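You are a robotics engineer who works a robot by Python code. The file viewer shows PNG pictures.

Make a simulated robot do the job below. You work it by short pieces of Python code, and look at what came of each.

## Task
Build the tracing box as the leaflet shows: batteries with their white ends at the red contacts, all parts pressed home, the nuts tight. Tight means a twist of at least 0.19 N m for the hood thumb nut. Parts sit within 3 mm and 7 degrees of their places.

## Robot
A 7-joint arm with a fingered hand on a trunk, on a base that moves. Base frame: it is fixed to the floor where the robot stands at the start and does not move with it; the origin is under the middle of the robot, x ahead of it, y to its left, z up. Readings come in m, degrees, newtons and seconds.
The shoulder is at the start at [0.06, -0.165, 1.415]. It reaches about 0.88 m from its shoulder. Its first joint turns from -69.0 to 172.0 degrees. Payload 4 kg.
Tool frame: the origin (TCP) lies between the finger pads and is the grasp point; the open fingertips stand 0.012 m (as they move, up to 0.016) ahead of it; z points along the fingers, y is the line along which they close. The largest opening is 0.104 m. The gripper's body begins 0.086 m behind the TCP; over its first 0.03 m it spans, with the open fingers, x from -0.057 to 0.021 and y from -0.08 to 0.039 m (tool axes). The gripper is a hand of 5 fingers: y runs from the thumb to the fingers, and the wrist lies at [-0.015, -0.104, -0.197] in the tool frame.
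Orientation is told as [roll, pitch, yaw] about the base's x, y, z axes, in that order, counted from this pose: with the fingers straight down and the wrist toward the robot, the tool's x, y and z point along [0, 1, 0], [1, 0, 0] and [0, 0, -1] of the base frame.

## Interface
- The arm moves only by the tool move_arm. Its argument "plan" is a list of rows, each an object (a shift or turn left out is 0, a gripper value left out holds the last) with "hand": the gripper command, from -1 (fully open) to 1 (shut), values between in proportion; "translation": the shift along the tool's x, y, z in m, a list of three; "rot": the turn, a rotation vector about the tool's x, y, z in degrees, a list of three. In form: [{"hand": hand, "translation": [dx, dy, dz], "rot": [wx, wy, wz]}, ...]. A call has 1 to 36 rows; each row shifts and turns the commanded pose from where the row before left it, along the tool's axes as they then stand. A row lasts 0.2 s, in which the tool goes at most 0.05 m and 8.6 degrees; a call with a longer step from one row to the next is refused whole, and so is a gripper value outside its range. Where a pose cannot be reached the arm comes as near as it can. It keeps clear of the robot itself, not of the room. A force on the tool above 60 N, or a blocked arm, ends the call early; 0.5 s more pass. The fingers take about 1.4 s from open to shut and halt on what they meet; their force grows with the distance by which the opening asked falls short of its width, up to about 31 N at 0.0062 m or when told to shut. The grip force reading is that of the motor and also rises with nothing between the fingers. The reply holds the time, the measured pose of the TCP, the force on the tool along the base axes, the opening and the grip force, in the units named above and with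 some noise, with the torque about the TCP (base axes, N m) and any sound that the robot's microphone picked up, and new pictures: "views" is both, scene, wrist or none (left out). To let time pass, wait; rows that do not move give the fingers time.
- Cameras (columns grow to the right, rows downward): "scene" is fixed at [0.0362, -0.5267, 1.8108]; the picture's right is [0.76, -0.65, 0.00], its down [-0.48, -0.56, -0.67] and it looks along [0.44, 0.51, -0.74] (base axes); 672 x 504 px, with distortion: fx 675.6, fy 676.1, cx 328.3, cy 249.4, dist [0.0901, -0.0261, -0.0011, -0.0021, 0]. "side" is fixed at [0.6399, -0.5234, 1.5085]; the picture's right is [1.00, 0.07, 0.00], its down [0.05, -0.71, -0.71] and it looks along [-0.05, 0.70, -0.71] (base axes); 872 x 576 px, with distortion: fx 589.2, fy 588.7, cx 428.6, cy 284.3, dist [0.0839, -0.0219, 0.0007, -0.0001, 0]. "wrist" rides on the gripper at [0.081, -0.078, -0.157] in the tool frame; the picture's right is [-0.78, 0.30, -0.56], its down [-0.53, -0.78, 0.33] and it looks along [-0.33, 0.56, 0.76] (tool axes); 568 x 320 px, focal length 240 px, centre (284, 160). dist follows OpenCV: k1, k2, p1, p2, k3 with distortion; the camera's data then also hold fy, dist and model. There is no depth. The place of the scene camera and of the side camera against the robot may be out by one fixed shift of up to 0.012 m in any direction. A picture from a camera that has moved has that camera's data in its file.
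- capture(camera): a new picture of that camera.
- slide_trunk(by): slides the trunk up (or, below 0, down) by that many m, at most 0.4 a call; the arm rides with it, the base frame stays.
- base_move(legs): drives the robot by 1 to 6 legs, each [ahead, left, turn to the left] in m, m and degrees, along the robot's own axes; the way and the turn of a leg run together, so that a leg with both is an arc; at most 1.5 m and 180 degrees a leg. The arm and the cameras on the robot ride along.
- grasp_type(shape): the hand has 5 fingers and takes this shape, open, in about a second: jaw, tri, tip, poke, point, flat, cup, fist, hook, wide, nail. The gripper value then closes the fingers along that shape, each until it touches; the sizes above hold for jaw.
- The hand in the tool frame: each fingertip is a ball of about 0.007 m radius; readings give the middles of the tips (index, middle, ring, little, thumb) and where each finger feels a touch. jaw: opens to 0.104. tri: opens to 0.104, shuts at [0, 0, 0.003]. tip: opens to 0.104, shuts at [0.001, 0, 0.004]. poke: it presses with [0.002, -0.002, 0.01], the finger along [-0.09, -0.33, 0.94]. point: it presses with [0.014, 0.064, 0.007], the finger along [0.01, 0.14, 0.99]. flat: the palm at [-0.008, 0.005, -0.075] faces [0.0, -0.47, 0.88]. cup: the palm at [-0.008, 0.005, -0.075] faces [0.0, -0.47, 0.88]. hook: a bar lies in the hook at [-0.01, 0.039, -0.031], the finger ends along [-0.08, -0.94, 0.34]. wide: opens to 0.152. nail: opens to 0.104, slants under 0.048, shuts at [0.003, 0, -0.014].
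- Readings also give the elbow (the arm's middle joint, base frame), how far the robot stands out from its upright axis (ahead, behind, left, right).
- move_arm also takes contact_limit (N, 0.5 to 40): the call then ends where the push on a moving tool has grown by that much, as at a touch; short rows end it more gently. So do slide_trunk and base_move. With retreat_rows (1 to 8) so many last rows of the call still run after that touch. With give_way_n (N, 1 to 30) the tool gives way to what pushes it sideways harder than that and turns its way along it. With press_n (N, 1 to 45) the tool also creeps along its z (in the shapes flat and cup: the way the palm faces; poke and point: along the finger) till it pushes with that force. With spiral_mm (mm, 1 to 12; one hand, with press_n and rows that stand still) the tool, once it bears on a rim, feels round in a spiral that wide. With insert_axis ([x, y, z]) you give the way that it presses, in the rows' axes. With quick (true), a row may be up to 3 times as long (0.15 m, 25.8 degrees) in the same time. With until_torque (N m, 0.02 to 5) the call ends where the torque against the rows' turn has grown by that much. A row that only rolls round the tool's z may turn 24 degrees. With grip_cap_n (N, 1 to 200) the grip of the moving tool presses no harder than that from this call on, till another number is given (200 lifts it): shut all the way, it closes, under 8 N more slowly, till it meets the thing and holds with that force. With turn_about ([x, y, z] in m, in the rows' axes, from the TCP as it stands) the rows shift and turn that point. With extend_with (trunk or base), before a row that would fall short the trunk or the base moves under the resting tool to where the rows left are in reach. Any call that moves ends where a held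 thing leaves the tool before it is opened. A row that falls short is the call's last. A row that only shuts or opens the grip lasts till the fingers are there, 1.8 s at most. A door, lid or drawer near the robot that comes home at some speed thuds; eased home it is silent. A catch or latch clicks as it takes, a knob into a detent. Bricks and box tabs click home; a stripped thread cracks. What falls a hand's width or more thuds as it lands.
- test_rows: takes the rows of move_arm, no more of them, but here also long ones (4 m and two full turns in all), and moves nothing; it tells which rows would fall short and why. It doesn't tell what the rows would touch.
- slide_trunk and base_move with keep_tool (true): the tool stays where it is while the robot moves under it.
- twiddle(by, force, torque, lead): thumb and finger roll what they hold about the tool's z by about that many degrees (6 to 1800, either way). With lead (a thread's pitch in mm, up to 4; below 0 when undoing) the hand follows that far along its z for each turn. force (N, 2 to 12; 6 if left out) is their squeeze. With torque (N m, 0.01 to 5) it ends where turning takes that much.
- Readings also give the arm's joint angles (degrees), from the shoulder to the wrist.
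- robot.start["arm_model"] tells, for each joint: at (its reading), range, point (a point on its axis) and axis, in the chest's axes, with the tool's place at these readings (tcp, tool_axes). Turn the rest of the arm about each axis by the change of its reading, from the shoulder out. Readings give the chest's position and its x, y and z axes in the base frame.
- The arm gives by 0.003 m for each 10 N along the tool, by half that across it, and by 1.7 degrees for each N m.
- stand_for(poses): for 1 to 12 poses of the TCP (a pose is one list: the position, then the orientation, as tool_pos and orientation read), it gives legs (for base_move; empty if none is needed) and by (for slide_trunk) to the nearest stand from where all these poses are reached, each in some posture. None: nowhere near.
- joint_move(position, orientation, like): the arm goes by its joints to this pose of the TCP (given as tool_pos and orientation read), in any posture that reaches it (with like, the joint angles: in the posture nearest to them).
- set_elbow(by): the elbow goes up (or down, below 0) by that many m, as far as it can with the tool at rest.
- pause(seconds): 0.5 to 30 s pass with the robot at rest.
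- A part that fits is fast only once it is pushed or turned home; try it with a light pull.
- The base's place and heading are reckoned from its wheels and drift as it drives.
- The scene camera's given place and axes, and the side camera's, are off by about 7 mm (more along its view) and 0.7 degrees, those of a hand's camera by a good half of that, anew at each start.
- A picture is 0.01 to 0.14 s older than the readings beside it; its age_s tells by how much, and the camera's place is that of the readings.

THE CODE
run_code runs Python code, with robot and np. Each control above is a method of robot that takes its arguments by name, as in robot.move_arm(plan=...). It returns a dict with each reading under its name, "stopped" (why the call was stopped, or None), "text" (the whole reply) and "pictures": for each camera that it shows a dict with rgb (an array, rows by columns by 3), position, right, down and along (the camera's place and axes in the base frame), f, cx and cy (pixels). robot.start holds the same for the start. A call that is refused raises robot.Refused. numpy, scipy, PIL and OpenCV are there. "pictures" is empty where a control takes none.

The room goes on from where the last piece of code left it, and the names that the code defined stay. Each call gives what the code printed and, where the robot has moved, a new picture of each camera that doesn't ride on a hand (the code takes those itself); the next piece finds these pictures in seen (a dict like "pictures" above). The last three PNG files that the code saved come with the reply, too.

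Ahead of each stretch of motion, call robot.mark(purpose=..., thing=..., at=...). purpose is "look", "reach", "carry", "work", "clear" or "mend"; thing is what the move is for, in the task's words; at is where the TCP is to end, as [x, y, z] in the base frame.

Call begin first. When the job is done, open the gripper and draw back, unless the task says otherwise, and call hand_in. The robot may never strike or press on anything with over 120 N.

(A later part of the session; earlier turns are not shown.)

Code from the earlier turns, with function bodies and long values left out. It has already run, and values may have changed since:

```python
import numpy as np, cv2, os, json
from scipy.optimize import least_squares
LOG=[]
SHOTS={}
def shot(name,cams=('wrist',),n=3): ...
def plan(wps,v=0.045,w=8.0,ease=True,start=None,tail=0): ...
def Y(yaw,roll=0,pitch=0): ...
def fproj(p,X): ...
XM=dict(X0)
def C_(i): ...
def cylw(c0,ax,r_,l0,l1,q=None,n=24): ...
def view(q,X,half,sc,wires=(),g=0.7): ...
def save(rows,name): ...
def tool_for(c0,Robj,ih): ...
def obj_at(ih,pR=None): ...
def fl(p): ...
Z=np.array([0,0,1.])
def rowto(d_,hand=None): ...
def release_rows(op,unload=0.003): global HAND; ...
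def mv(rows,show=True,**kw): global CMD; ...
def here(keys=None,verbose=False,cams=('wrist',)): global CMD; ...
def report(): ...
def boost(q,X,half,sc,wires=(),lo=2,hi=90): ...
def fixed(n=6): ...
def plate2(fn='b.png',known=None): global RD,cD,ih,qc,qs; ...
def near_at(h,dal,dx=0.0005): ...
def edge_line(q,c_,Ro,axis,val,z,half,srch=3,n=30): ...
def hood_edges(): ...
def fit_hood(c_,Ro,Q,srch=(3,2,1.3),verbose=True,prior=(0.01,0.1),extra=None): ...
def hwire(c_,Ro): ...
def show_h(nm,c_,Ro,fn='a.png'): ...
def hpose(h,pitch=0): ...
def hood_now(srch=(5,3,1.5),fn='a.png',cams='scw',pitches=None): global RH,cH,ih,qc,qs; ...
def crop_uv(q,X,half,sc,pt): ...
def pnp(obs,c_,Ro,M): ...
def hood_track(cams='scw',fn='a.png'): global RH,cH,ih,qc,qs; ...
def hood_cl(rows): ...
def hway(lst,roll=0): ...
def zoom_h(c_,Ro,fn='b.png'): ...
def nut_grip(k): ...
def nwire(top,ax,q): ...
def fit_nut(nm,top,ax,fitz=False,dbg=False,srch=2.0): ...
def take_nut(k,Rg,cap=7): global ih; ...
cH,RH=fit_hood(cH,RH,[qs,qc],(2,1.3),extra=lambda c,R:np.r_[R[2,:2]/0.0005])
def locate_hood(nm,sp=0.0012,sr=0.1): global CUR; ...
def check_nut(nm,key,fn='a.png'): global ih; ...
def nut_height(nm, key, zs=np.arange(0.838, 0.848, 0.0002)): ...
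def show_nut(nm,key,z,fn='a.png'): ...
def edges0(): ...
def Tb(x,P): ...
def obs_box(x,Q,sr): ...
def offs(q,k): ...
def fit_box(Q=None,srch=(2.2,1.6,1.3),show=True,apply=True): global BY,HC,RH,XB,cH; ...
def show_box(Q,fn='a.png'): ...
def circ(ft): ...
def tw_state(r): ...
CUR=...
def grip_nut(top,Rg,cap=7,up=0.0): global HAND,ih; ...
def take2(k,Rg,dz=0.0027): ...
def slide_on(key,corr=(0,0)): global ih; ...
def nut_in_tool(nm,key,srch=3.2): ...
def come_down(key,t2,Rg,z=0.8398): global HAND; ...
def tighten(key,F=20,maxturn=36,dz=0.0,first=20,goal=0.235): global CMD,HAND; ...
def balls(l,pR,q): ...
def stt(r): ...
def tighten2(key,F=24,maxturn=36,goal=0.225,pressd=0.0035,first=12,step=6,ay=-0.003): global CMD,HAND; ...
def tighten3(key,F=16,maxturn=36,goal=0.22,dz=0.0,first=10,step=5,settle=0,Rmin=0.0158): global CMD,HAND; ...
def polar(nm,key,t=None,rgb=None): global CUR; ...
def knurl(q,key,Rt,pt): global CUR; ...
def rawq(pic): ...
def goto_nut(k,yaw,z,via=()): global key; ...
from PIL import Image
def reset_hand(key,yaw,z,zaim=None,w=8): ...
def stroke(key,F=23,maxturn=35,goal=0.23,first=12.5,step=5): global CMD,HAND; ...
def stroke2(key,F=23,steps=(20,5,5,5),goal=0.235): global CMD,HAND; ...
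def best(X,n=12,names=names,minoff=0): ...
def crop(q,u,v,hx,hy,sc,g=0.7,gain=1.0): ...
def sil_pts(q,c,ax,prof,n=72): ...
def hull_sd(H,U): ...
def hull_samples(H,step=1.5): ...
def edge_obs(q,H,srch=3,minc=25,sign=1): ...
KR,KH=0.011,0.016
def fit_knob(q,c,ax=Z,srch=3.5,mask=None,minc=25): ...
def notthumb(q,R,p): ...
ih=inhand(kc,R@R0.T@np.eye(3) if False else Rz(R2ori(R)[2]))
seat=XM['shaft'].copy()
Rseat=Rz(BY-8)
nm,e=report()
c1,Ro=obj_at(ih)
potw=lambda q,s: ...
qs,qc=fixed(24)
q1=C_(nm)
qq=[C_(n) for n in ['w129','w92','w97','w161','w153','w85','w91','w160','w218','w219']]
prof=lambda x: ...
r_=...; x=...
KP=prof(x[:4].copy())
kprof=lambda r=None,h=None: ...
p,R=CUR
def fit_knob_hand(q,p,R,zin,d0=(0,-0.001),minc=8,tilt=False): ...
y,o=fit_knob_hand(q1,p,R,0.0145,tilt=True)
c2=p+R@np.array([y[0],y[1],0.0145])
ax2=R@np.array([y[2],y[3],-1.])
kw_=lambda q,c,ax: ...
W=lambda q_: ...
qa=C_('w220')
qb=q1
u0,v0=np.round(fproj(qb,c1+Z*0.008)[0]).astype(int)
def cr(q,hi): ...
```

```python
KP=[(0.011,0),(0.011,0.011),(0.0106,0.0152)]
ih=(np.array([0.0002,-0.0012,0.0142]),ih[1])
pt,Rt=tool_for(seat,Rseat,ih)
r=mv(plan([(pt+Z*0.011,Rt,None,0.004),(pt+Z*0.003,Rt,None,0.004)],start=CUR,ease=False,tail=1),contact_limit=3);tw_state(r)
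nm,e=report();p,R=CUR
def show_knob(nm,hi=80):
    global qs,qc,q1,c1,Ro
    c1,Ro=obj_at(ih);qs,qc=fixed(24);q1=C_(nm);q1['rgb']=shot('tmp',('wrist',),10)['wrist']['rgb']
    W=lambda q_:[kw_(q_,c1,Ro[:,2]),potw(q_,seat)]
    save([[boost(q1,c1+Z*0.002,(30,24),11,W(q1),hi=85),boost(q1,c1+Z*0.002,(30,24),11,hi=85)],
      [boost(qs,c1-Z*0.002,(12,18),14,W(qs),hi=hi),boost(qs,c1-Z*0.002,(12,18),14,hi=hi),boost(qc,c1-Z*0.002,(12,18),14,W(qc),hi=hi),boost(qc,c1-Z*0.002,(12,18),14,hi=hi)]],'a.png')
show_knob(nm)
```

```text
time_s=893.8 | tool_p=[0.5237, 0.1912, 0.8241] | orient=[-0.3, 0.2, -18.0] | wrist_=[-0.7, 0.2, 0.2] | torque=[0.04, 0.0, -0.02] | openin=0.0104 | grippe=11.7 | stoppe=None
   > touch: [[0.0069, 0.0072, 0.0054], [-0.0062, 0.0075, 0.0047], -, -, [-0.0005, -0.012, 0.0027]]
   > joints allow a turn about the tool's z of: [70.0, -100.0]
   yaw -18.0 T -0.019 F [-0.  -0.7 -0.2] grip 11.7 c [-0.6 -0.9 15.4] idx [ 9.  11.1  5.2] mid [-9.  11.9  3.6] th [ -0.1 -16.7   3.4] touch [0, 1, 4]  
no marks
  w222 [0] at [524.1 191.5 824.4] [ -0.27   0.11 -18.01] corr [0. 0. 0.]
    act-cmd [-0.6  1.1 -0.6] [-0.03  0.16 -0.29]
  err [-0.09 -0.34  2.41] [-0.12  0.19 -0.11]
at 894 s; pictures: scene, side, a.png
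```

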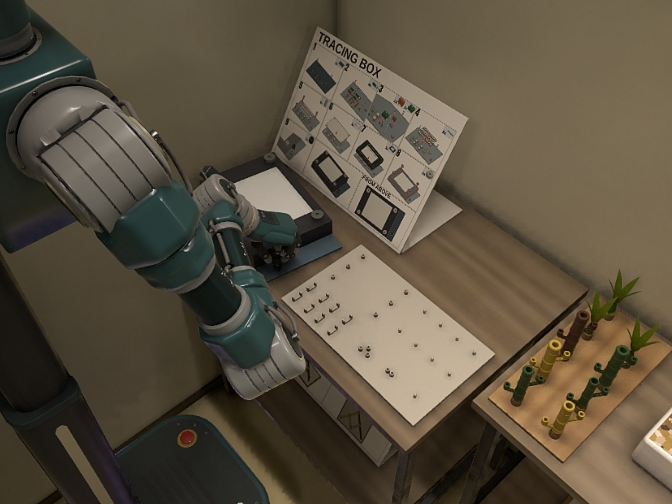

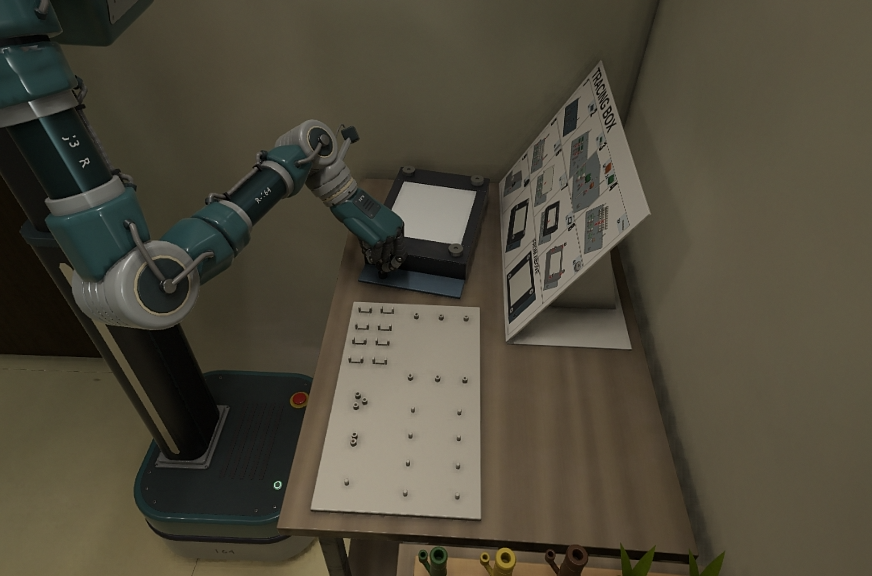

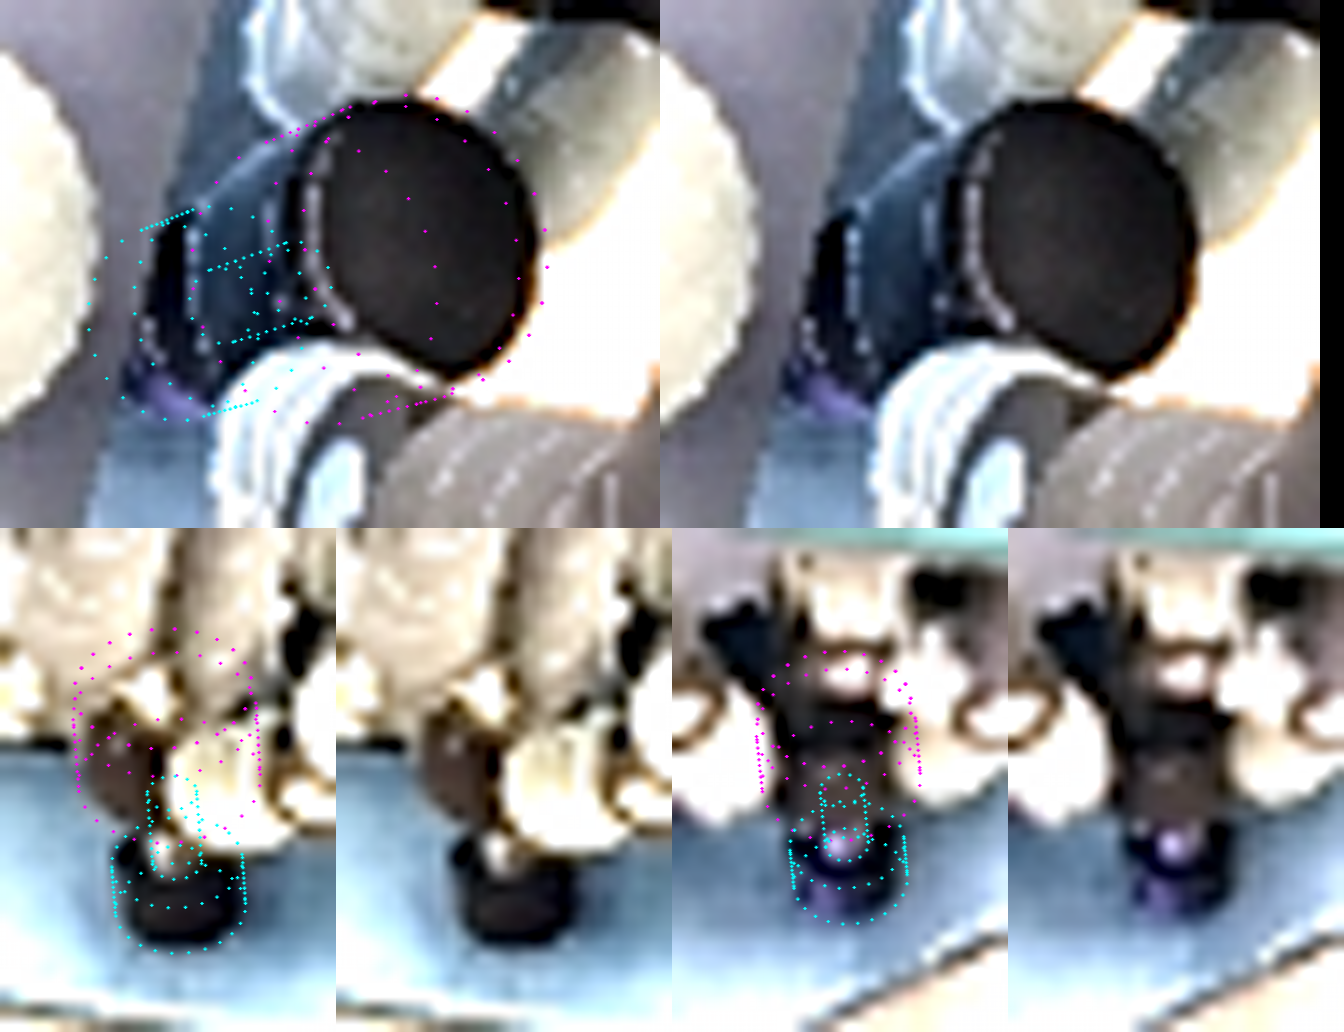

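```python
pt,Rt=tool_for(seat,Rseat,ih);print(np.round((pt-CUR[0])*1000,1))
r=mv([rowto(np.r_[0,0.0002,-0.002])]+[rowto(-Z*0.002) for i in range(6)],contact_limit=4);tw_state(r)
nm,e=report();show_knob(nm)
```

```text
[ 0.1  0.3 -2.4]
time_s=895.5 | tool_p=[0.5243, 0.1921, 0.8106] | orient=[-0.3, 0.2, -18.0] | wrist_=[0.7, -0.7, 0.1] | torque=[-0.02, -0.02, 0.01] | openin=0.0104 | grippe=12.6 | stoppe=None
   > touch: [[0.0067, 0.0075, 0.0048], [-0.0056, 0.0071, 0.0037], -, -, [-0.0005, -0.0121, 0.0028]]
   > joints allow a turn about the tool's z of: [70.0, -100.0]
   yaw -18.0 T 0.009 F [-0.4  0.9 -0.1] grip 12.6 c [-0.6 -0.9 15.4] idx [ 9.  11.1  5.2] mid [-9.  11.9  3.6] th [ -0.1 -16.7   3.4] touch [0, 1, 4]  
no marks
  w223 [0] at [524.1 192.2 810.9] [ -0.23   0.21 -18.01] corr [0. 0. 0.]
    act-cmd [-0.7  1.6 -0.1] [ 0.04  0.25 -0.28]
  err [ -0.26   0.35 -11.13] [-0.06  0.28 -0.11]
at 896 s; pictures: scene, side, a.png
```

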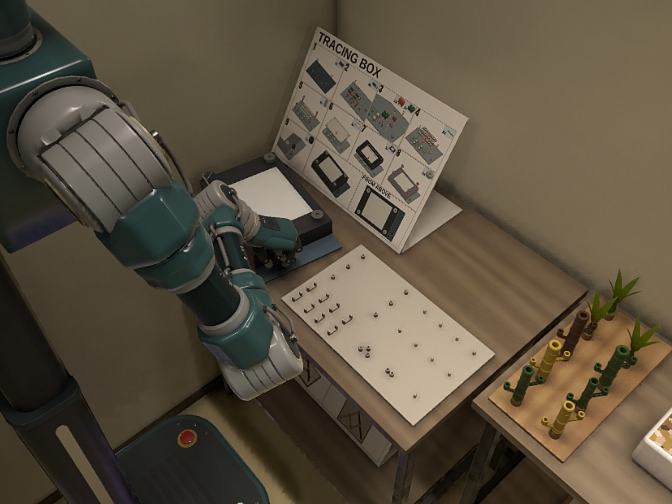

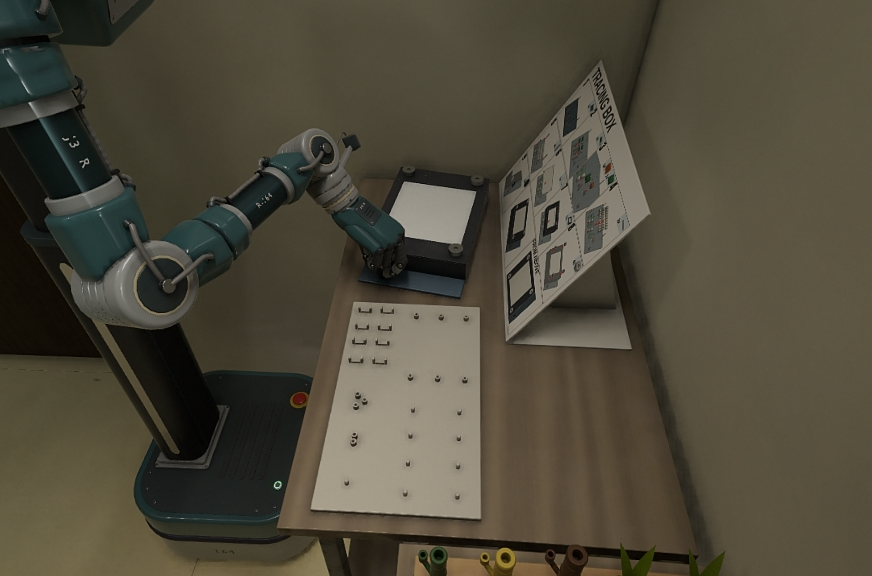

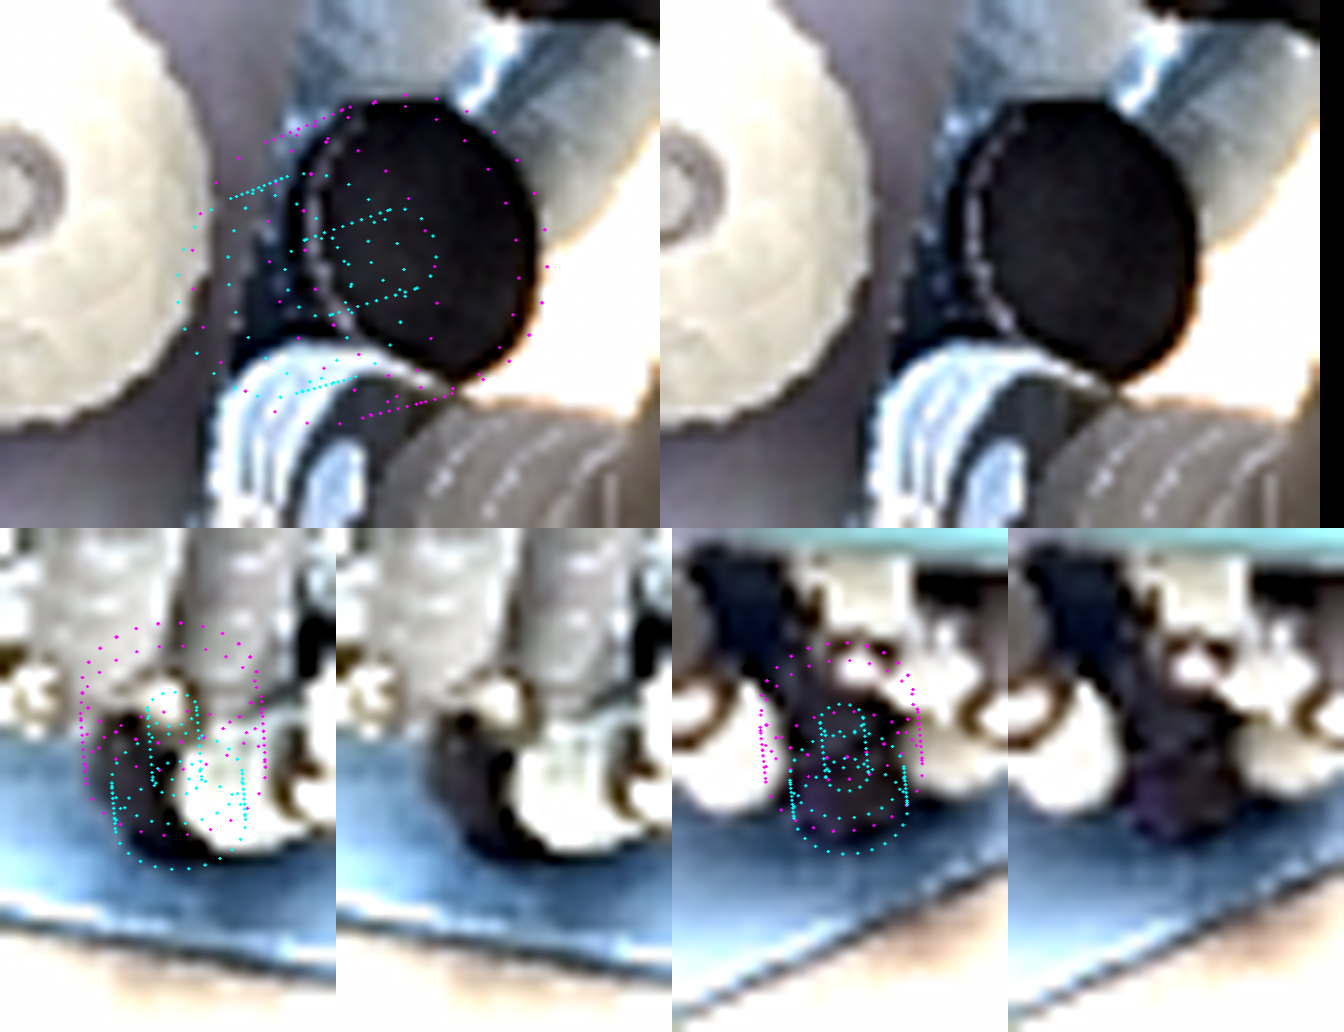

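```python
for i,l in enumerate(LOG):
    if 'heard' in l: print(i,l['time_s'],l['heard'],l['tool_pos'],l['wrist_force'],l['opening'],l['gripper_force'],l.get('shape'))
robot.mark(purpose='work',thing='knob',at=fl(CUR[0]-Z*0.003))
r=mv([rowto(-Z*0.001) for i in range(6)],contact_limit=5,grip_cap_n=19);tw_state(r)
nm,e=report();show_knob(nm)
```

```text
10 23.1 snap [0.579, 0.3889, 0.8002] [-0.6, -2.1, 10.8] 0.0138 13.8 tip
22 44.6 snap [0.5497, 0.391, 0.8038] [-1.4, -1.4, 9.0] 0.0066 14.0 tip
29 59.6 snap [0.573, 0.3282, 0.8037] [-4.0, -0.4, 10.7] 0.0107 14.0 tip
36 73.5 snap [0.5395, 0.3313, 0.8029] [-1.5, -0.1, 9.5] 0.008 13.4 tip
46 91.9 snap [0.5483, 0.2729, 0.8055] [-3.1, -3.9, 21.3] 0.0199 22.1 tip
54 107.8 snap [0.5846, 0.2319, 0.8035] [-5.0, -0.8, 18.5] 0.0018 22.0 tip
63 124.0 snap [0.6731, 0.3205, 0.8037] [-5.3, -4.7, 19.4] 0.0123 22.3 tri
96 160.1 snap [0.6388, 0.3244, 0.8156] [4.5, -4.9, 23.9] 0.0 20.6 tri
107 178.5 snap [0.6042, 0.3256, 0.8152] [2.2, -3.9, 22.6] 0.0 20.2 tri
time_s=896.9 | tool_p=[0.5246, 0.1919, 0.8101] | orient=[-0.3, 0.2, -18.0] | wrist_=[1.1, 0.3, 1.8] | torque=[0.0, -0.04, 0.02] | openin=0.01 | grippe=19.8 | stoppe=stopped in row 5: the force on the tool changed by as much as was asked; the commanded pose now lies on the row's line, as far along as the tool got
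   > touch: [[0.0067, 0.0065, 0.0043], [-0.0062, 0.0065, 0.0048], -, -, [0.0004, -0.0134, 0.0037]]
   > joints allow a turn about the tool's z of: [70.0, -100.0]
   > heard: snap
   > stopped in row 5: the force on the tool changed by as much as was asked; the commanded pose now lies on the row's line, as far along as the tool got
   yaw -18.0 T 0.019 F [ 0.6  0.9 -1.8] grip 19.8 c [-1.6 -1.4 15.2] idx [ 7.9 10.5  4.9] mid [-9.  11.9  3.6] th [ -1.1 -17.    2.1] touch [0, 1, 4] stopped in row 5: the force on the tool changed by as much as was asked; the commanded pose now lies on the row's line, as far along as the tool got snap
no marks
  w224 [0] at [524.9 191.4 810.3] [ -0.22   0.14 -18.03] corr [0. 0. 0.]
    cmd reset
  err [  0.66  -0.26 -11.71] [-0.07  0.21 -0.14]
at 897 s; pictures: scene, side, a.png
```

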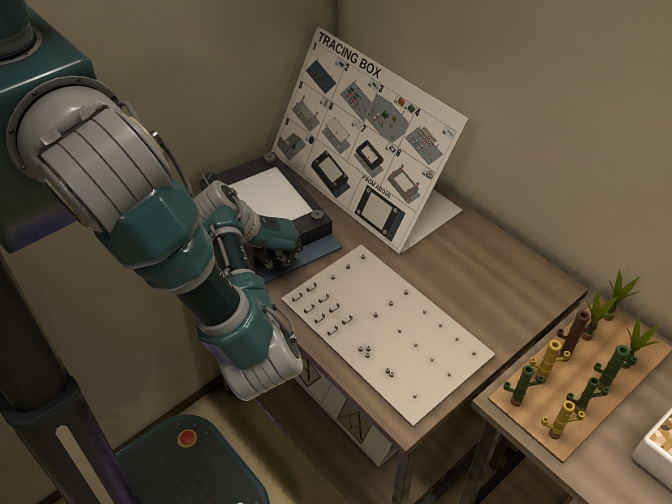

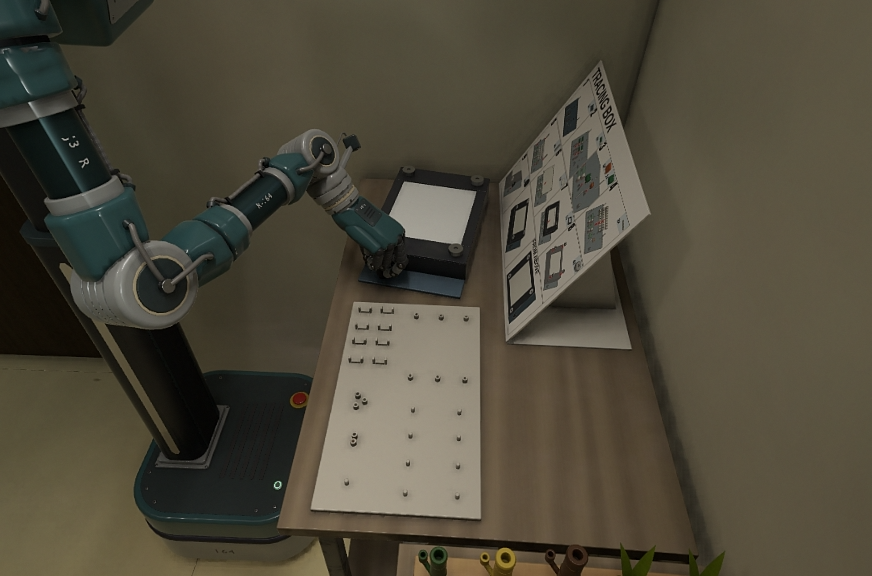

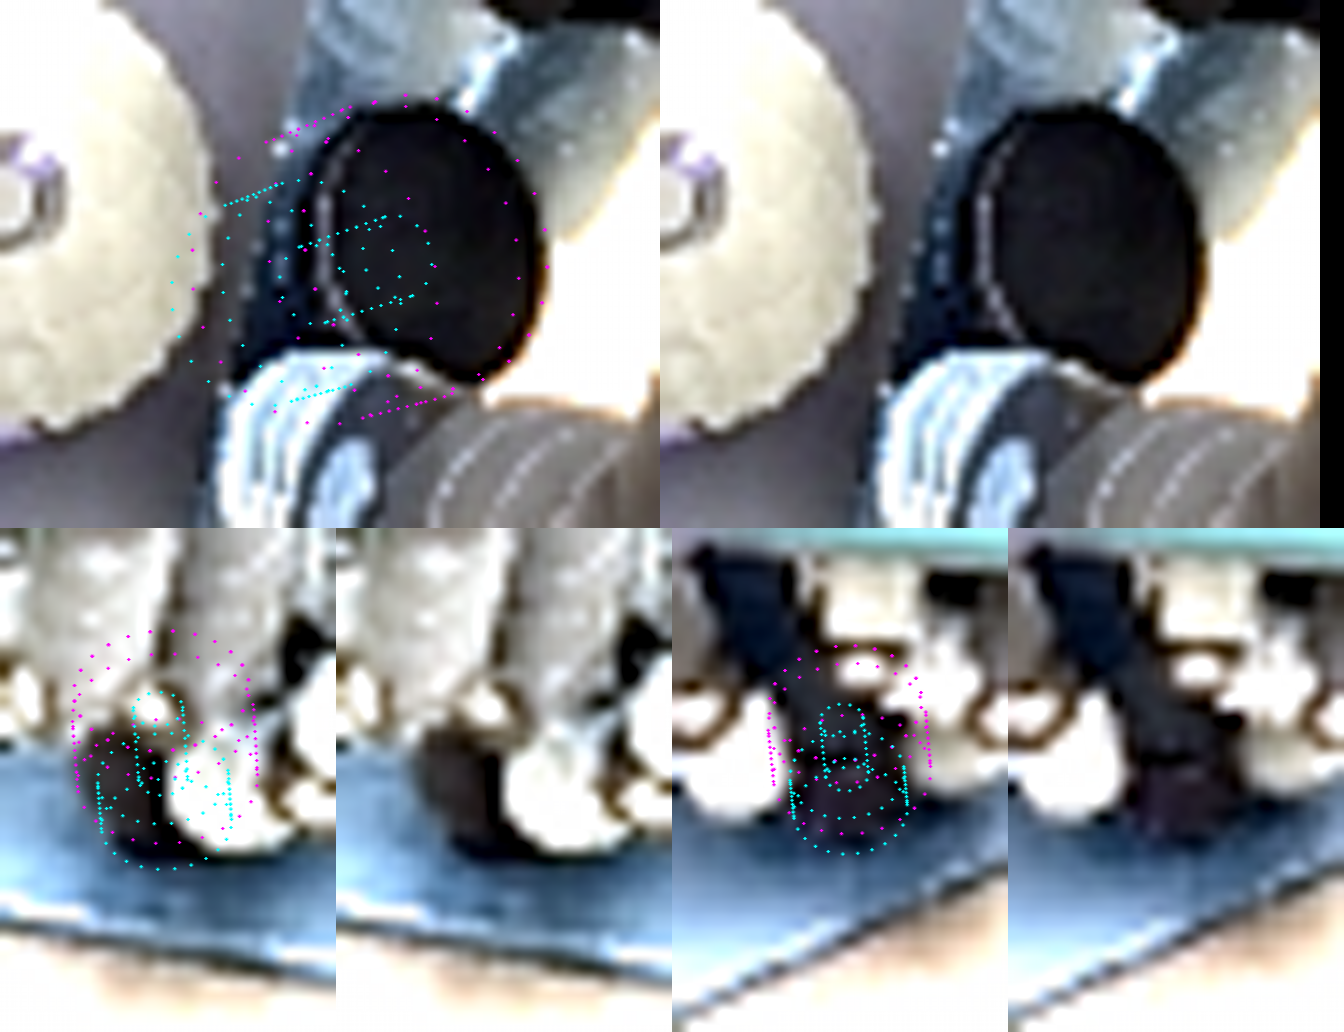

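```python
p,R=CUR;pe=np.array([0.535,-0.03,0.95]);Re=Y(-18)
rows=release_rows(0.036,0)
rows+=plan([(p+Z*0.022,R,None,0.010),(p+Z*0.050+np.array([0,-0.012,0]),R,None,0.025),(p+Z*0.095+np.array([0.004,-0.09,0]),Re,-0.4,0.045),(pe,Re,-1.0,0.045)],start=(p,R),tail=2)
t_=robot.test_rows(plan=rows)['text'];print(len(rows),t_)
if t_.startswith('every row'):
    robot.mark(purpose='clear',thing='knob',at=fl(pe))
    r=mv(rows);nm,p,R=here()
    Q=fit_box();qs,qc=Q
    seat=XM['shaft'].copy();ck=np.r_[seat[:2],0.7961]
    q1=C_(nm);W=lambda q_:[kw_(q_,ck,Z),cylw(np.r_[seat[:2],0.7883],Z,0.008,0,0.0078,q_)]
    save([[boost(q_,ck+Z*0.004,(16,16),13,W(q_),hi=90) for q_ in (qs,qc)],[boost(q_,ck+Z*0.004,(16,16),13,hi=90) for q_ in (qs,qc)]],'a.png')
    save([[view(qs,cH,(85,80),4),view(qc,cH,(85,80),4)]],'b.png')
```

```text
13 every row is in reach
fingertips at the last pose, as now bent (base frame): [[0.546, -0.026, 0.946], [0.542, -0.042, 0.946], [0.522, -0.052, 1.016], [0.517, -0.062, 1.02], [0.517, -0.026, 0.947]]
time_s=900.7 | tool_p=[0.5344, -0.0275, 0.949] | orient=[0.0, -0.2, -17.9] | wrist_=[-0.2, -0.2, 0.0] | torque=[0.02, -0.02, -0.02] | openin=0.0977 | grippe=0.1 | stoppe=None
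   > mean force: [-0.03, 0.02, -0.09]
   > joints allow a turn about the tool's z of: [40.0, -260.0]
no marks
  w225 [0] at [534.1 -27.8 949.3] [ -0.03  -0.25 -17.94] corr [0. 0. 0.]
    act-cmd [-0.9  2.2 -0.7] [-0.11 -0.23  0.06]
  box [-9.37 -1.28] -2.78 change [-0.   -0.13] 0.01
{'si.topy-1': (12, 0.16), 'si.topx-1': (22, 0.03), 'si.topy+1': (19, -0.11), 'si.winy-1': (22, -0.11), 'si.winx-1': (24, 0.02), 'si.winy+1': (5, -0.59), 'si.winx+1': (17, 0.4), 'si.boty-1': (15, -0.47), 'si.botx+1': (5, 0.09), 'si.brdy-1': (14, 0.12), 'si.brsx+1': (12, 0.05), 'sc.topy-1': (6, 0.41), 'sc.topx-1': (23, 0.03), 'sc.topy+1': (19, -0.11), 'sc.topx+1': (8, 0.09), 'sc.winy-1': (9, -0.04), 'sc.winx-1': (0, 0.52), 'sc.winy+1': (24, -0.34), 'sc.winx+1': (8, -0.47), 'sc.boty-1': (6, 0.03), 'sc.botx-1': (1, -1.1), 'sc.brdy-1': (8, 0.06), 'sc.brsx-1': (10, 0.43), 'sc.brsx+1': (1, 0.55)}
at 903 s; pictures: scene, side, a.png, b.png
```

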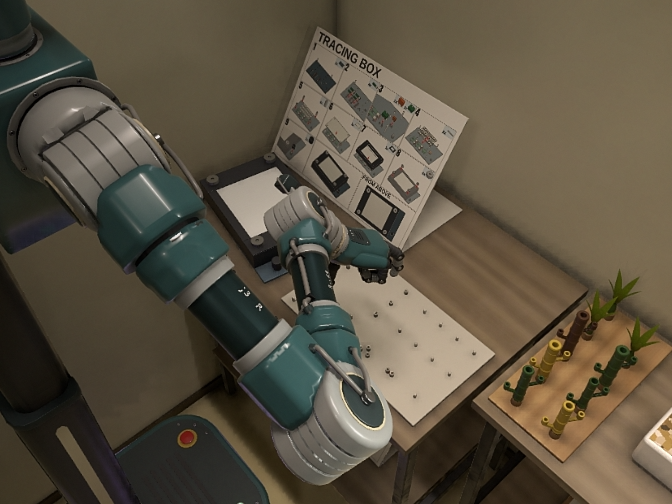

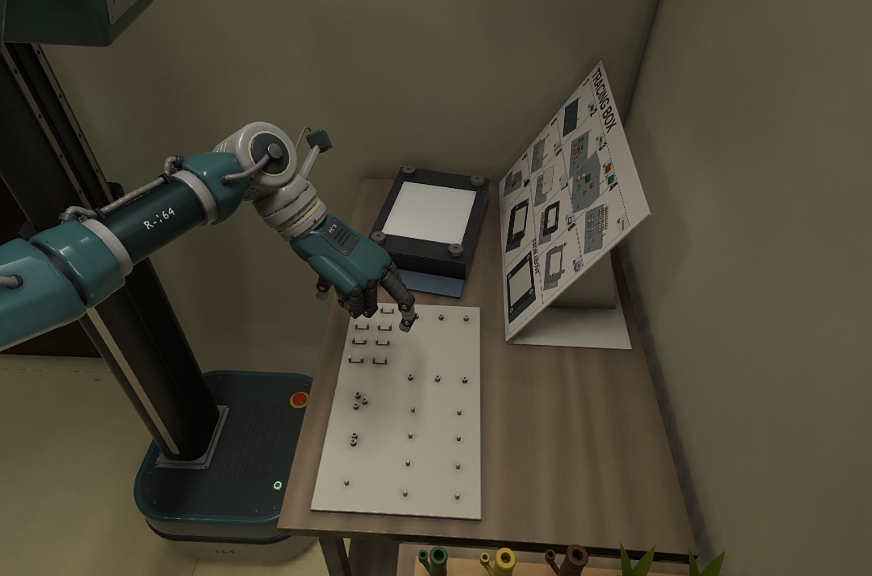

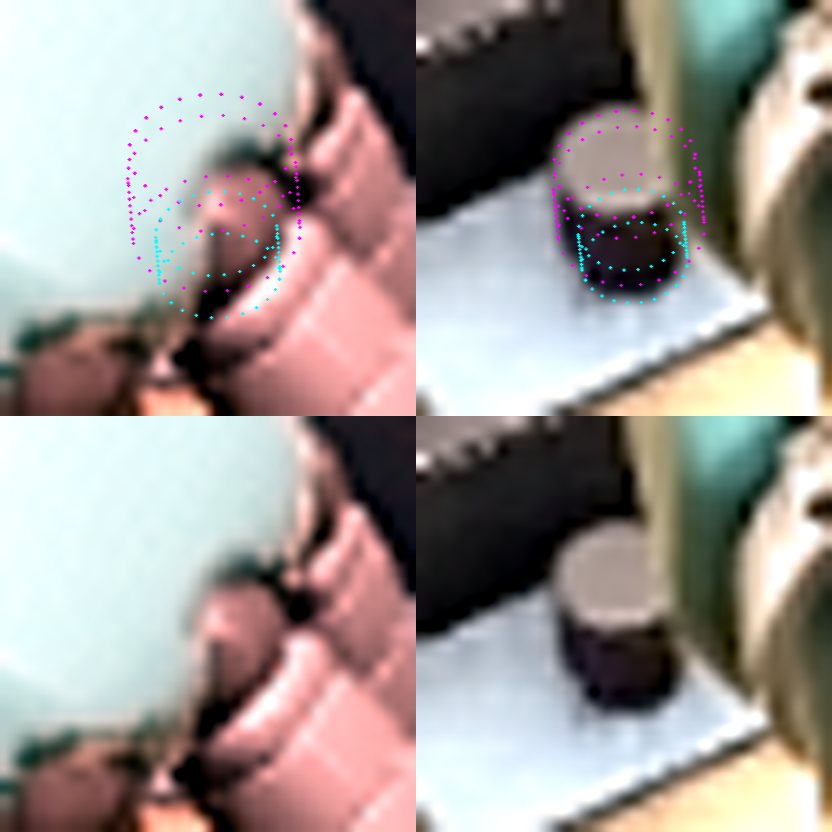

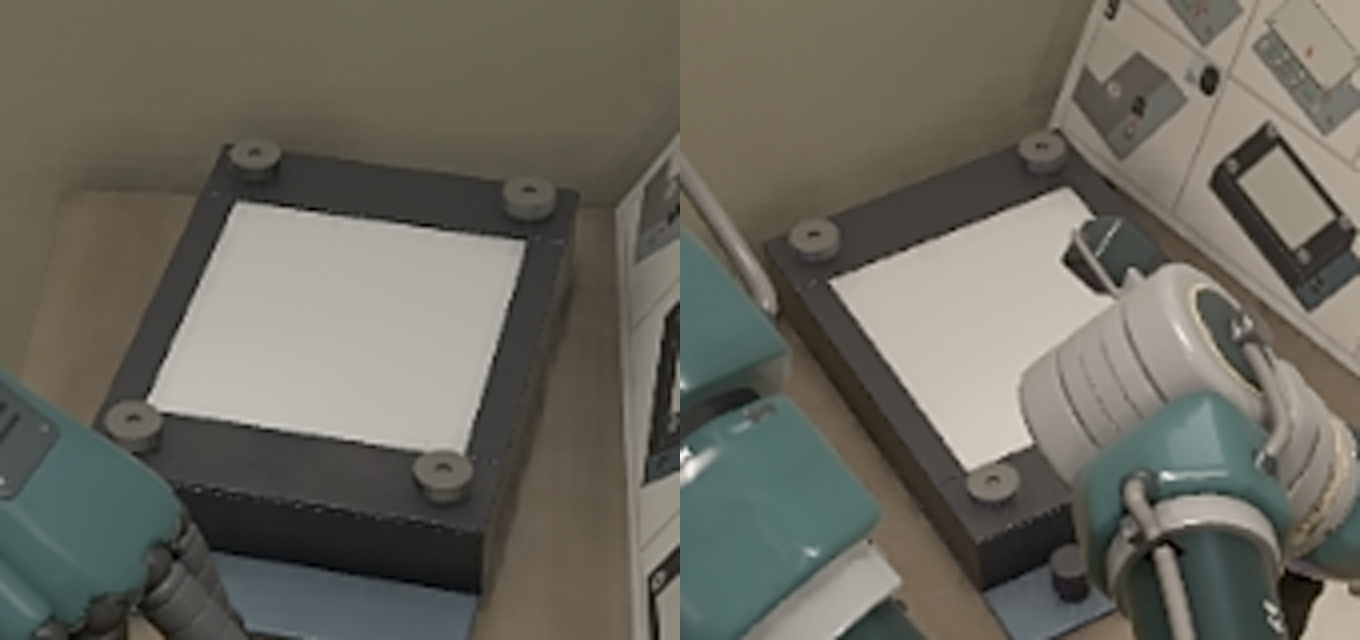

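```python
for l in LOG:
    if 745<l.get('time_s',0)<817 and l.get('touch') and any(l['touch']):
        try: print(l['time_s'],np.round(np.array(l['tool_pos'])*1000,1),end='');tw_state(l)
        except Exception as e: print(e)
print([ (l['time_s'],l['heard']) for l in LOG if 'heard' in l])
q1=shot('tmp',('wrist',),8)['wrist']
Image.fromarray((np.clip(q1['rgb']/255,0,1)**0.8*255).astype(np.uint8)).resize((1420,800),Image.LANCZOS).save('a.png')
s0=robot.start['pictures'];print(s0.keys())
qs,qc=fixed(8)
save([[np.clip(qs['rgb'],0,255).astype(np.uint8),np.asarray(s0['side']['rgb'],np.uint8) if 'side' in s0 else np.clip(SHOTS[('j1','side')]['rgb'],0,255).astype(np.uint8)]],'b.png')
```

```text
746.9 [685.2 409.6 838.1]   yaw 53.8 T -0.005 F [ 0.7 -0.5 -0.4] grip 2.2 c [ 2.4  4.7 14.7] idx [ 9.2 17.8  2. ] mid [-8.5 14.7  1.1] th [ -0.1 -10.2  -0.3] touch [0, 4]  
747.4 [686.3 411.4 839.9]   yaw 53.8 T 0.001 F [ 0.2  1.3 -3.9] grip 0.0 c [ 0.8  0.9 22.6] idx [ 9.4 21.8  2.7] mid [-8.9 21.3  2.8] th [ -0.7 -22.    3.6] touch [0, 1]  
750.2 [684.4 416.2 840.6]   yaw 53.9 T 0.000 F [-1.2  1.5  0.1] grip 4.9 c [-0.   0.3 17.9] idx [ 8.8 15.9  3.9] mid [-9.8 15.3  3.3] th [  0.8 -18.    3. ] touch [0, 1, 4]  
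751.1 [684.  416.4 840.6]   yaw 53.8 T 0.061 F [ 0.1  1.9 -0.8] grip 16.7 c [ 0.5  0.9 16.9] idx [ 8.8 15.6  3.5] mid [-10.3  13.9   3.9] th [ -1.3 -16.3   3. ] touch [0, 1, 4]  
751.6 [684.  416.4 840.7]   yaw 53.8 T 0.071 F [-0.9  1.1 -0.9] grip 16.8 c [ 0.5  0.9 16.9] idx [ 8.8 15.6  3.5] mid [-10.3  13.9   3.9] th [ -1.3 -16.3   3. ] touch [0, 1, 4]  
752.5 [684.8 410.2 840.7]   yaw 41.6 T -0.003 F [ -3.1  -4.  -10.6] grip 24.1 c [ 1.5  6.7 12.6] idx [10.  16.   4.8] mid [-10.8   4.1  -0.1] th [-3.3 -5.4 -0.1] touch [0, 4]  
753.4 [685.4 411.9 842. ]   yaw 41.5 T 0.023 F [-2.3 -0.8 -2.6] grip 0.0 c [ 6.2  3.7 17.4] idx [ 9.5 20.8  4.6] mid [-10.3   9.3  -0.5] th [ -3.2 -11.4  -0.3] touch [4]  
757.5 [682.5 417.3 841.4]   yaw 54.2 T -0.032 F [-0.2  1.9 -0.3] grip 7.0 c [-0.9  0.2 17.8] idx [ 8.9 15.   5. ] mid [-8.2 16.4  4.1] th [  0.  -18.    3.3] touch [0, 1, 4]  
758.6 [682.3 417.1 841. ]   yaw 54.2 T -0.002 F [1.8 1.9 0.1] grip 15.9 c [-0.2  0.7 15.5] idx [10.3 12.1  4.5] mid [-8.9 13.5  3.7] th [  0.2 -15.1   2. ] touch [0, 1, 4]  
761.7 [682.9 416.8 841. ]   yaw 54.2 T -0.001 F [ 0.2  1.2 -1.6] grip 4.8 c [-0.7  0.1 15.4] idx [ 9.1 11.9  4.7] mid [-9.1 13.   4.6] th [ -0.4 -15.7   3.3] touch [0, 1, 4]  
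762.8 [682.3 415.7 839.8]   yaw 54.2 T -0.001 F [ 0.3 -0.8  0.1] grip 14.0 c [ 0.4  1.5 13.3] idx [ 9.8 10.9  4.4] mid [-10.    9.8   3.4] th [ -0.3 -12.2   2.6] touch [0, 1, 4]  
763.6 [682.7 415.7 839.8]   yaw 54.1 T 0.000 F [ 0.  -0.  -0.6] grip 14.8 c [-0.5  1.2 13. ] idx [ 9.1 10.   5.5] mid [-10.2   9.8   3.4] th [  0.2 -12.2   3.1] touch [0, 1, 4]  
764.1 [682.6 415.7 839.7]   yaw 54.1 T 0.010 F [ 0.  -0.1 -0.4] grip 15.2 c [-0.   1.4 13.2] idx [10.4  9.5  3.6] mid [-10.2   9.8   3.4] th [  0.2 -12.2   3.1] touch [0, 1, 4]  
767.7 [681.9 416.2 842. ]   yaw 54.2 T 0.031 F [-0.5  0.7  0.2] grip 4.9 c [ 0.6  1.  17.7] idx [ 9.2 16.5  3.8] mid [-8.5 16.2  5.7] th [ -0.3 -17.1   3.6] touch [0, 1, 4]  
769.2 [681.9 416.1 841.9]   yaw 54.2 T -0.001 F [1.1 1.5 0.1] grip 13.1 c [ 0.6  1.5 17.1] idx [ 9.1 16.4  3.9] mid [-8.  16.3  4.5] th [ -0.2 -16.    3.6] touch [0, 1, 4]  
770.3 [681.1 415.5 842.2]   yaw 44.3 T 0.099 F [1.4 0.3 2.5] grip 19.2 c [-0.6  0.9 17.1] idx [ 9.  15.   4.2] mid [-8.  16.3  4.5] th [ -1.2 -16.6   3.2] touch [0, 1, 4]  
771.1 [681.  415.6 842.4]   yaw 39.3 T 0.136 F [2.5 0.5 4.1] grip 18.9 c [-0.6  1.3 16.7] idx [ 9.  15.   4.2] mid [-8.  16.3  4.5] th [ -2.4 -15.7   2.5] touch [0, 1, 4]  
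771.7 [681.1 415.8 842.2]   yaw 34.4 T 0.138 F [1.  0.5 1.8] grip 18.7 c [-1.   1.3 16.6] idx [ 9.2 14.4  4.8] mid [-8.  16.3  4.5] th [ -2.4 -15.7   2.5] touch [0, 1, 4]  
772.6 [680.9 415.2 842.3]   yaw 29.3 T 0.201 F [-0.4  2.7  1.9] grip 19.1 c [-0.   2.  16.4] idx [ 9.1 15.6  4.5] mid [-8.  16.3  4.5] th [ -1.8 -14.7   2.9] touch [0, 1, 4]  
773.3 [680.7 415.4 842.2]   yaw 24.5 T 0.173 F [-1.5  2.7  1.7] grip 18.7 c [-0.   2.  16.4] idx [ 9.1 15.6  4.5] mid [-8.  16.3  4.5] th [ -1.8 -14.7   2.9] touch [0, 1, 4]  
774.0 [680.7 415.3 842.2]   yaw 19.3 T 0.171 F [-0.5  2.4  1. ] grip 19.4 c [-0.   2.1 16.3] idx [ 9.1 15.6  4.5] mid [-8.  16.3  4.5] th [ -0.8 -14.6   3.1] touch [0, 1, 4]  
780.8 [682.6 417.3 842. ]   yaw 53.8 T 0.028 F [-1.3  4.2 -1.6] grip 7.3 c [-0.3 -0.7 17.8] idx [ 8.8 14.6  4.6] mid [-8.6 15.1  4.4] th [  0.  -18.9   2.6] touch [0, 1, 4]  
781.6 [682.1 417.1 841.9]   yaw 54.1 T 0.025 F [ 0.3  2.  -0.1] grip 22.8 c [-2.2  1.  16.7] idx [ 8.5 13.8  3.5] mid [-10.2  15.7   4.3] th [  1.1 -15.8   2.8] touch [0, 1, 4]  
782.9 [682.1 417.3 842.1]   yaw 41.9 T 0.086 F [1.7 1.  0.4] grip 22.5 c [-2.2  1.2 16.5] idx [ 8.5 13.8  3.5] mid [-10.2  15.7   4.3] th [ -2.4 -15.7   2. ] touch [0, 1, 4]  
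783.7 [683.3 416.8 840.9]   yaw 36.5 T 0.139 F [ 1.6  1.1 -0.8] grip 23.6 c [ 0.1  0.9 16.4] idx [10.7 13.4  4.3] mid [-7.1 15.6  5.1] th [ -2.4 -15.7   2. ] touch [0, 1, 4]  
784.4 [681.2 417.1 843.3]   yaw 31.9 T 0.130 F [0.4 0.6 0.1] grip 22.6 c [-0.8  0.2 16.6] idx [11.2 11.7  3.4] mid [-7.1 15.6  5.1] th [ -1.1 -16.8   1. ] touch [0, 1, 4]  
785.1 [680.7 418.3 841.9]   yaw 27.1 T 0.219 F [2.2 2.6 0.1] grip 23.0 c [-3.1  1.2 16.8] idx [ 9.9 11.8  3.7] mid [-9.8 16.6  4.2] th [  0.2 -15.7   1.3] touch [0, 1, 4]  
785.7 [680.9 418.3 841.9]   yaw 22.3 T 0.271 F [ 2.9  1.8 -0.3] grip 23.2 c [-3.1  1.2 16.8] idx [ 9.9 11.8  3.7] mid [-9.8 16.6  4.2] th [  0.2 -15.7   1.3] touch [0, 1, 4]  
794.1 [546.5 439.7 839.9]   yaw 63.9 T 0.017 F [ 1.   1.2 -0.4] grip 5.0 c [-0.8  1.8 17.9] idx [ 7.5 17.6  3.7] mid [-8.7 17.8  3.4] th [ -0.9 -16.5   2.6] touch [0, 1, 4]  
795.6 [546.7 439.7 839.9]   yaw 63.9 T 0.008 F [ 2.5 -1.5 -0.1] grip 16.6 c [-1.5  1.5 16.9] idx [ 8.9 14.8  4.1] mid [-9.3 16.5  3.3] th [  0.6 -15.6   3. ] touch [0, 1, 4]  
797.0 [546.6 439.9 840.6]   yaw 51.5 T 0.090 F [ 1.9 -1.5 -0.7] grip 22.2 c [-2.3  2.2 16.5] idx [ 9.4 13.7  3.5] mid [-9.  17.2  3.8] th [ -2.9 -14.7   2.4] touch [0, 1, 4]  
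797.9 [546.4 440.  840.6]   yaw 46.9 T 0.147 F [ 3.2 -1.5 -1. ] grip 22.0 c [-2.6  2.1 16.4] idx [ 9.9 12.7  3.2] mid [-9.  17.2  3.8] th [ -2.9 -14.7   2.4] touch [0, 1, 4]  
798.7 [546.3 440.7 840.5]   yaw 41.8 T 0.162 F [ 2.1 -1.9  0.8] grip 21.9 c [-2.8  1.8 16.4] idx [ 8.5 13.7  3.7] mid [-10.1  16.5   4. ] th [ -1.3 -15.    2.1] touch [0, 1, 4]  
799.5 [546.4 441.  840.5]   yaw 36.8 T 0.202 F [ 3.2 -2.9  0.8] grip 21.8 c [-2.8  1.8 16.4] idx [ 8.5 13.7  3.7] mid [-10.1  16.5   4. ] th [ -1.3 -15.    2.1] touch [0, 1, 4]  
800.3 [547.7 442.6 839.9]   yaw 31.8 T 0.177 F [ 1.8 -3.5 -0.4] grip 21.7 c [-2.8  1.8 16.4] idx [ 8.5 13.7  3.7] mid [-10.1  16.5   4. ] th [ -1.3 -15.    2.1] touch [0, 1, 4]  
801.0 [548.1 442.7 840.1]   yaw 29.1 T 0.188 F [ 1.9 -2.5  0.1] grip 22.3 c [-4.1  0.9 17.4] idx [ 7.6 13.8  3.7] mid [-9.3 17.5  4.4] th [ -0.9 -16.6   2.2] touch [0, 1, 4]  
806.4 [548.3 441.6 840. ]   yaw 65.1 T 0.020 F [ 0.5 -0.   0.1] grip 3.9 c [-0.5  0.9 18. ] idx [ 9.6 15.9  3. ] mid [-9.1 16.8  3.3] th [  0.2 -17.5   3. ] touch [0, 1, 4]  
807.5 [548.5 441.2 840.2]   yaw 65.1 T -0.082 F [ 2.3 -1.7 -0.3] grip 23.2 c [ 0.   0.6 16. ] idx [ 8.5 14.2  3. ] mid [-8.3 14.3  2.3] th [  1.3 -15.7   3.3] touch [0, 1, 4]  
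809.4 [547.2 442.2 840.5]   yaw 48.5 T 0.153 F [ 3.5 -2.4  0.7] grip 23.0 c [-2.4  0.9 16.8] idx [ 9.4 12.9  2.8] mid [-8.6 16.5  3.6] th [ -4.1 -16.3   2.3] touch [0, 1, 4]  
810.3 [547.1 441.9 842.1]   yaw 43.5 T 0.174 F [ 2.1 -2.3 -0.4] grip 22.9 c [-1.8  0.2 16.3] idx [ 9.8 11.7  2.3] mid [-7.5 15.5  3.9] th [ -4.1 -16.3   2.3] touch [0, 1, 4]  
811.0 [547.1 442.3 841.9]   yaw 38.6 T 0.216 F [-1.2 -2.1 -0.3] grip 23.1 c [-2.6  1.  16.4] idx [ 9.8 11.7  2.3] mid [-10.3  15.4   3. ] th [ -1.7 -15.8   2.8] touch [0, 1, 4]  
812.2 [546.9 442.1 841.7]   yaw 33.6 T 0.247 F [ 0.6  1.5 -0.4] grip 22.8 c [-1.9  1.1 16.5] idx [ 9.4 13.2  2.9] mid [-10.3  15.4   3. ] th [ -1.7 -15.8   2.8] touch [0, 1, 4]  
813.1 [547.7 446.1 840.7]   yaw 28.6 T 0.026 F [3.4 6.9 0.1] grip 22.5 c [-3.4  0.1 15.5] idx [ 8.1 10.5  2.8] mid [-9.3 14.4  3.1] th [12.2  3.3 -3.7] touch [1]  
[(23.1, 'snap'), (44.6, 'snap'), (59.6, 'snap'), (73.5, 'snap'), (91.9, 'snap'), (107.8, 'snap'), (124.0, 'snap'), (160.1, 'snap'), (178.5, 'snap'), (896.9, 'snap')]
dict_keys(['scene', 'wrist', 'side'])
at 908 s; pictures: a.png, b.png
```

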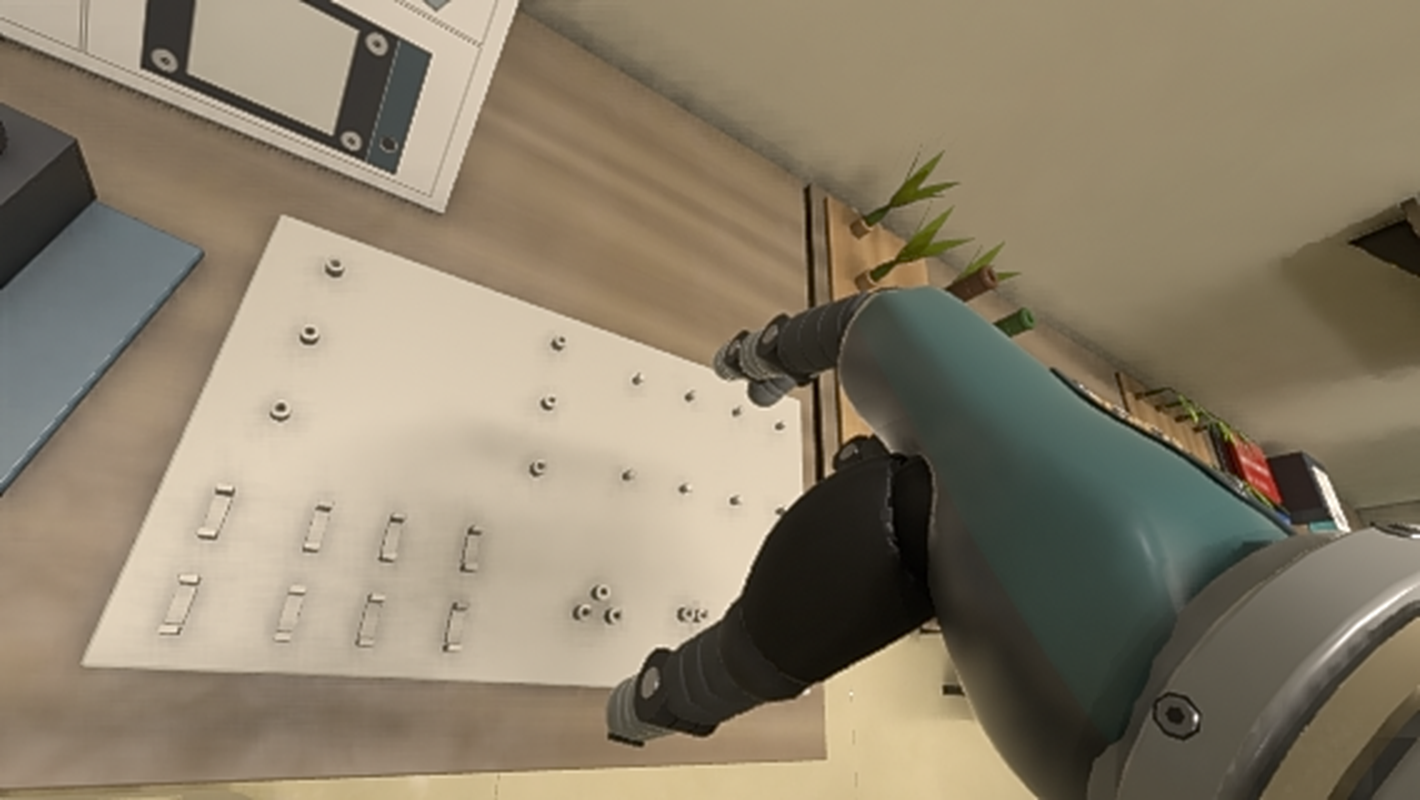

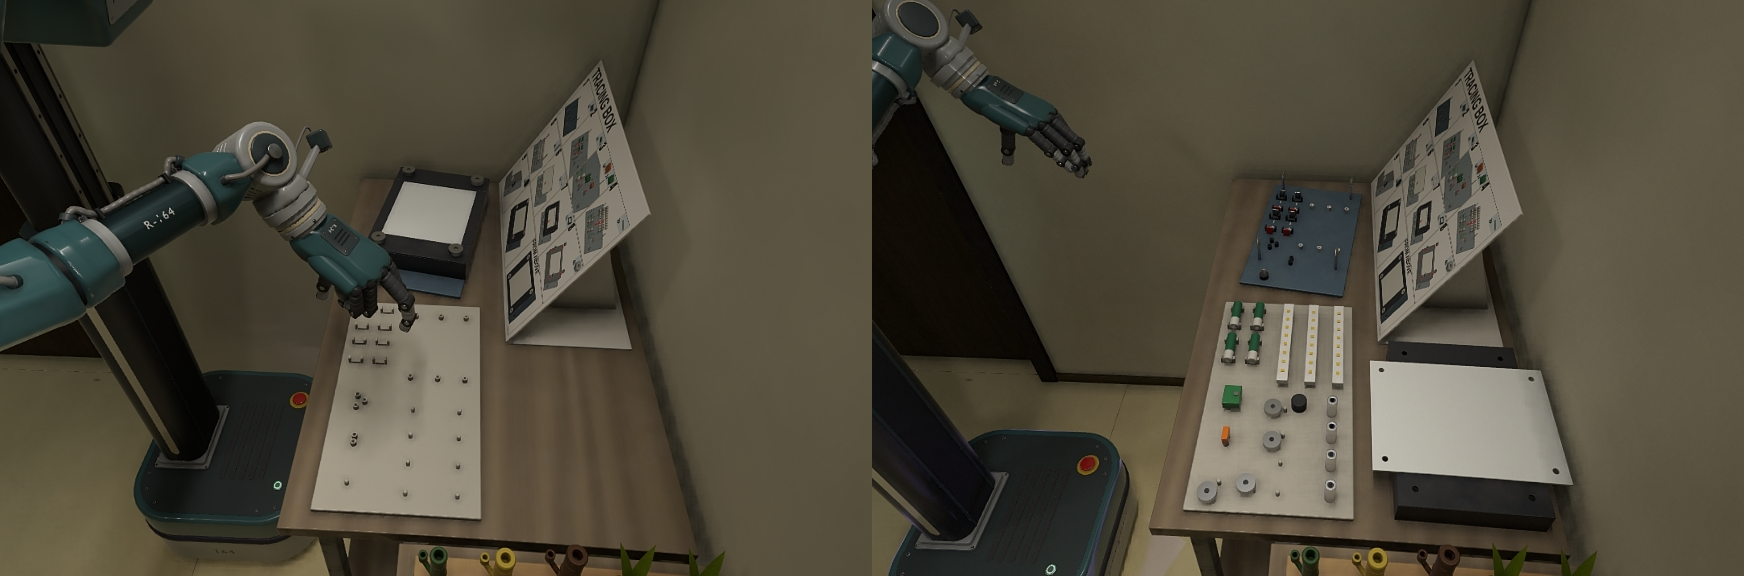

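Request:
hand_in()

```text
Handed in.
```

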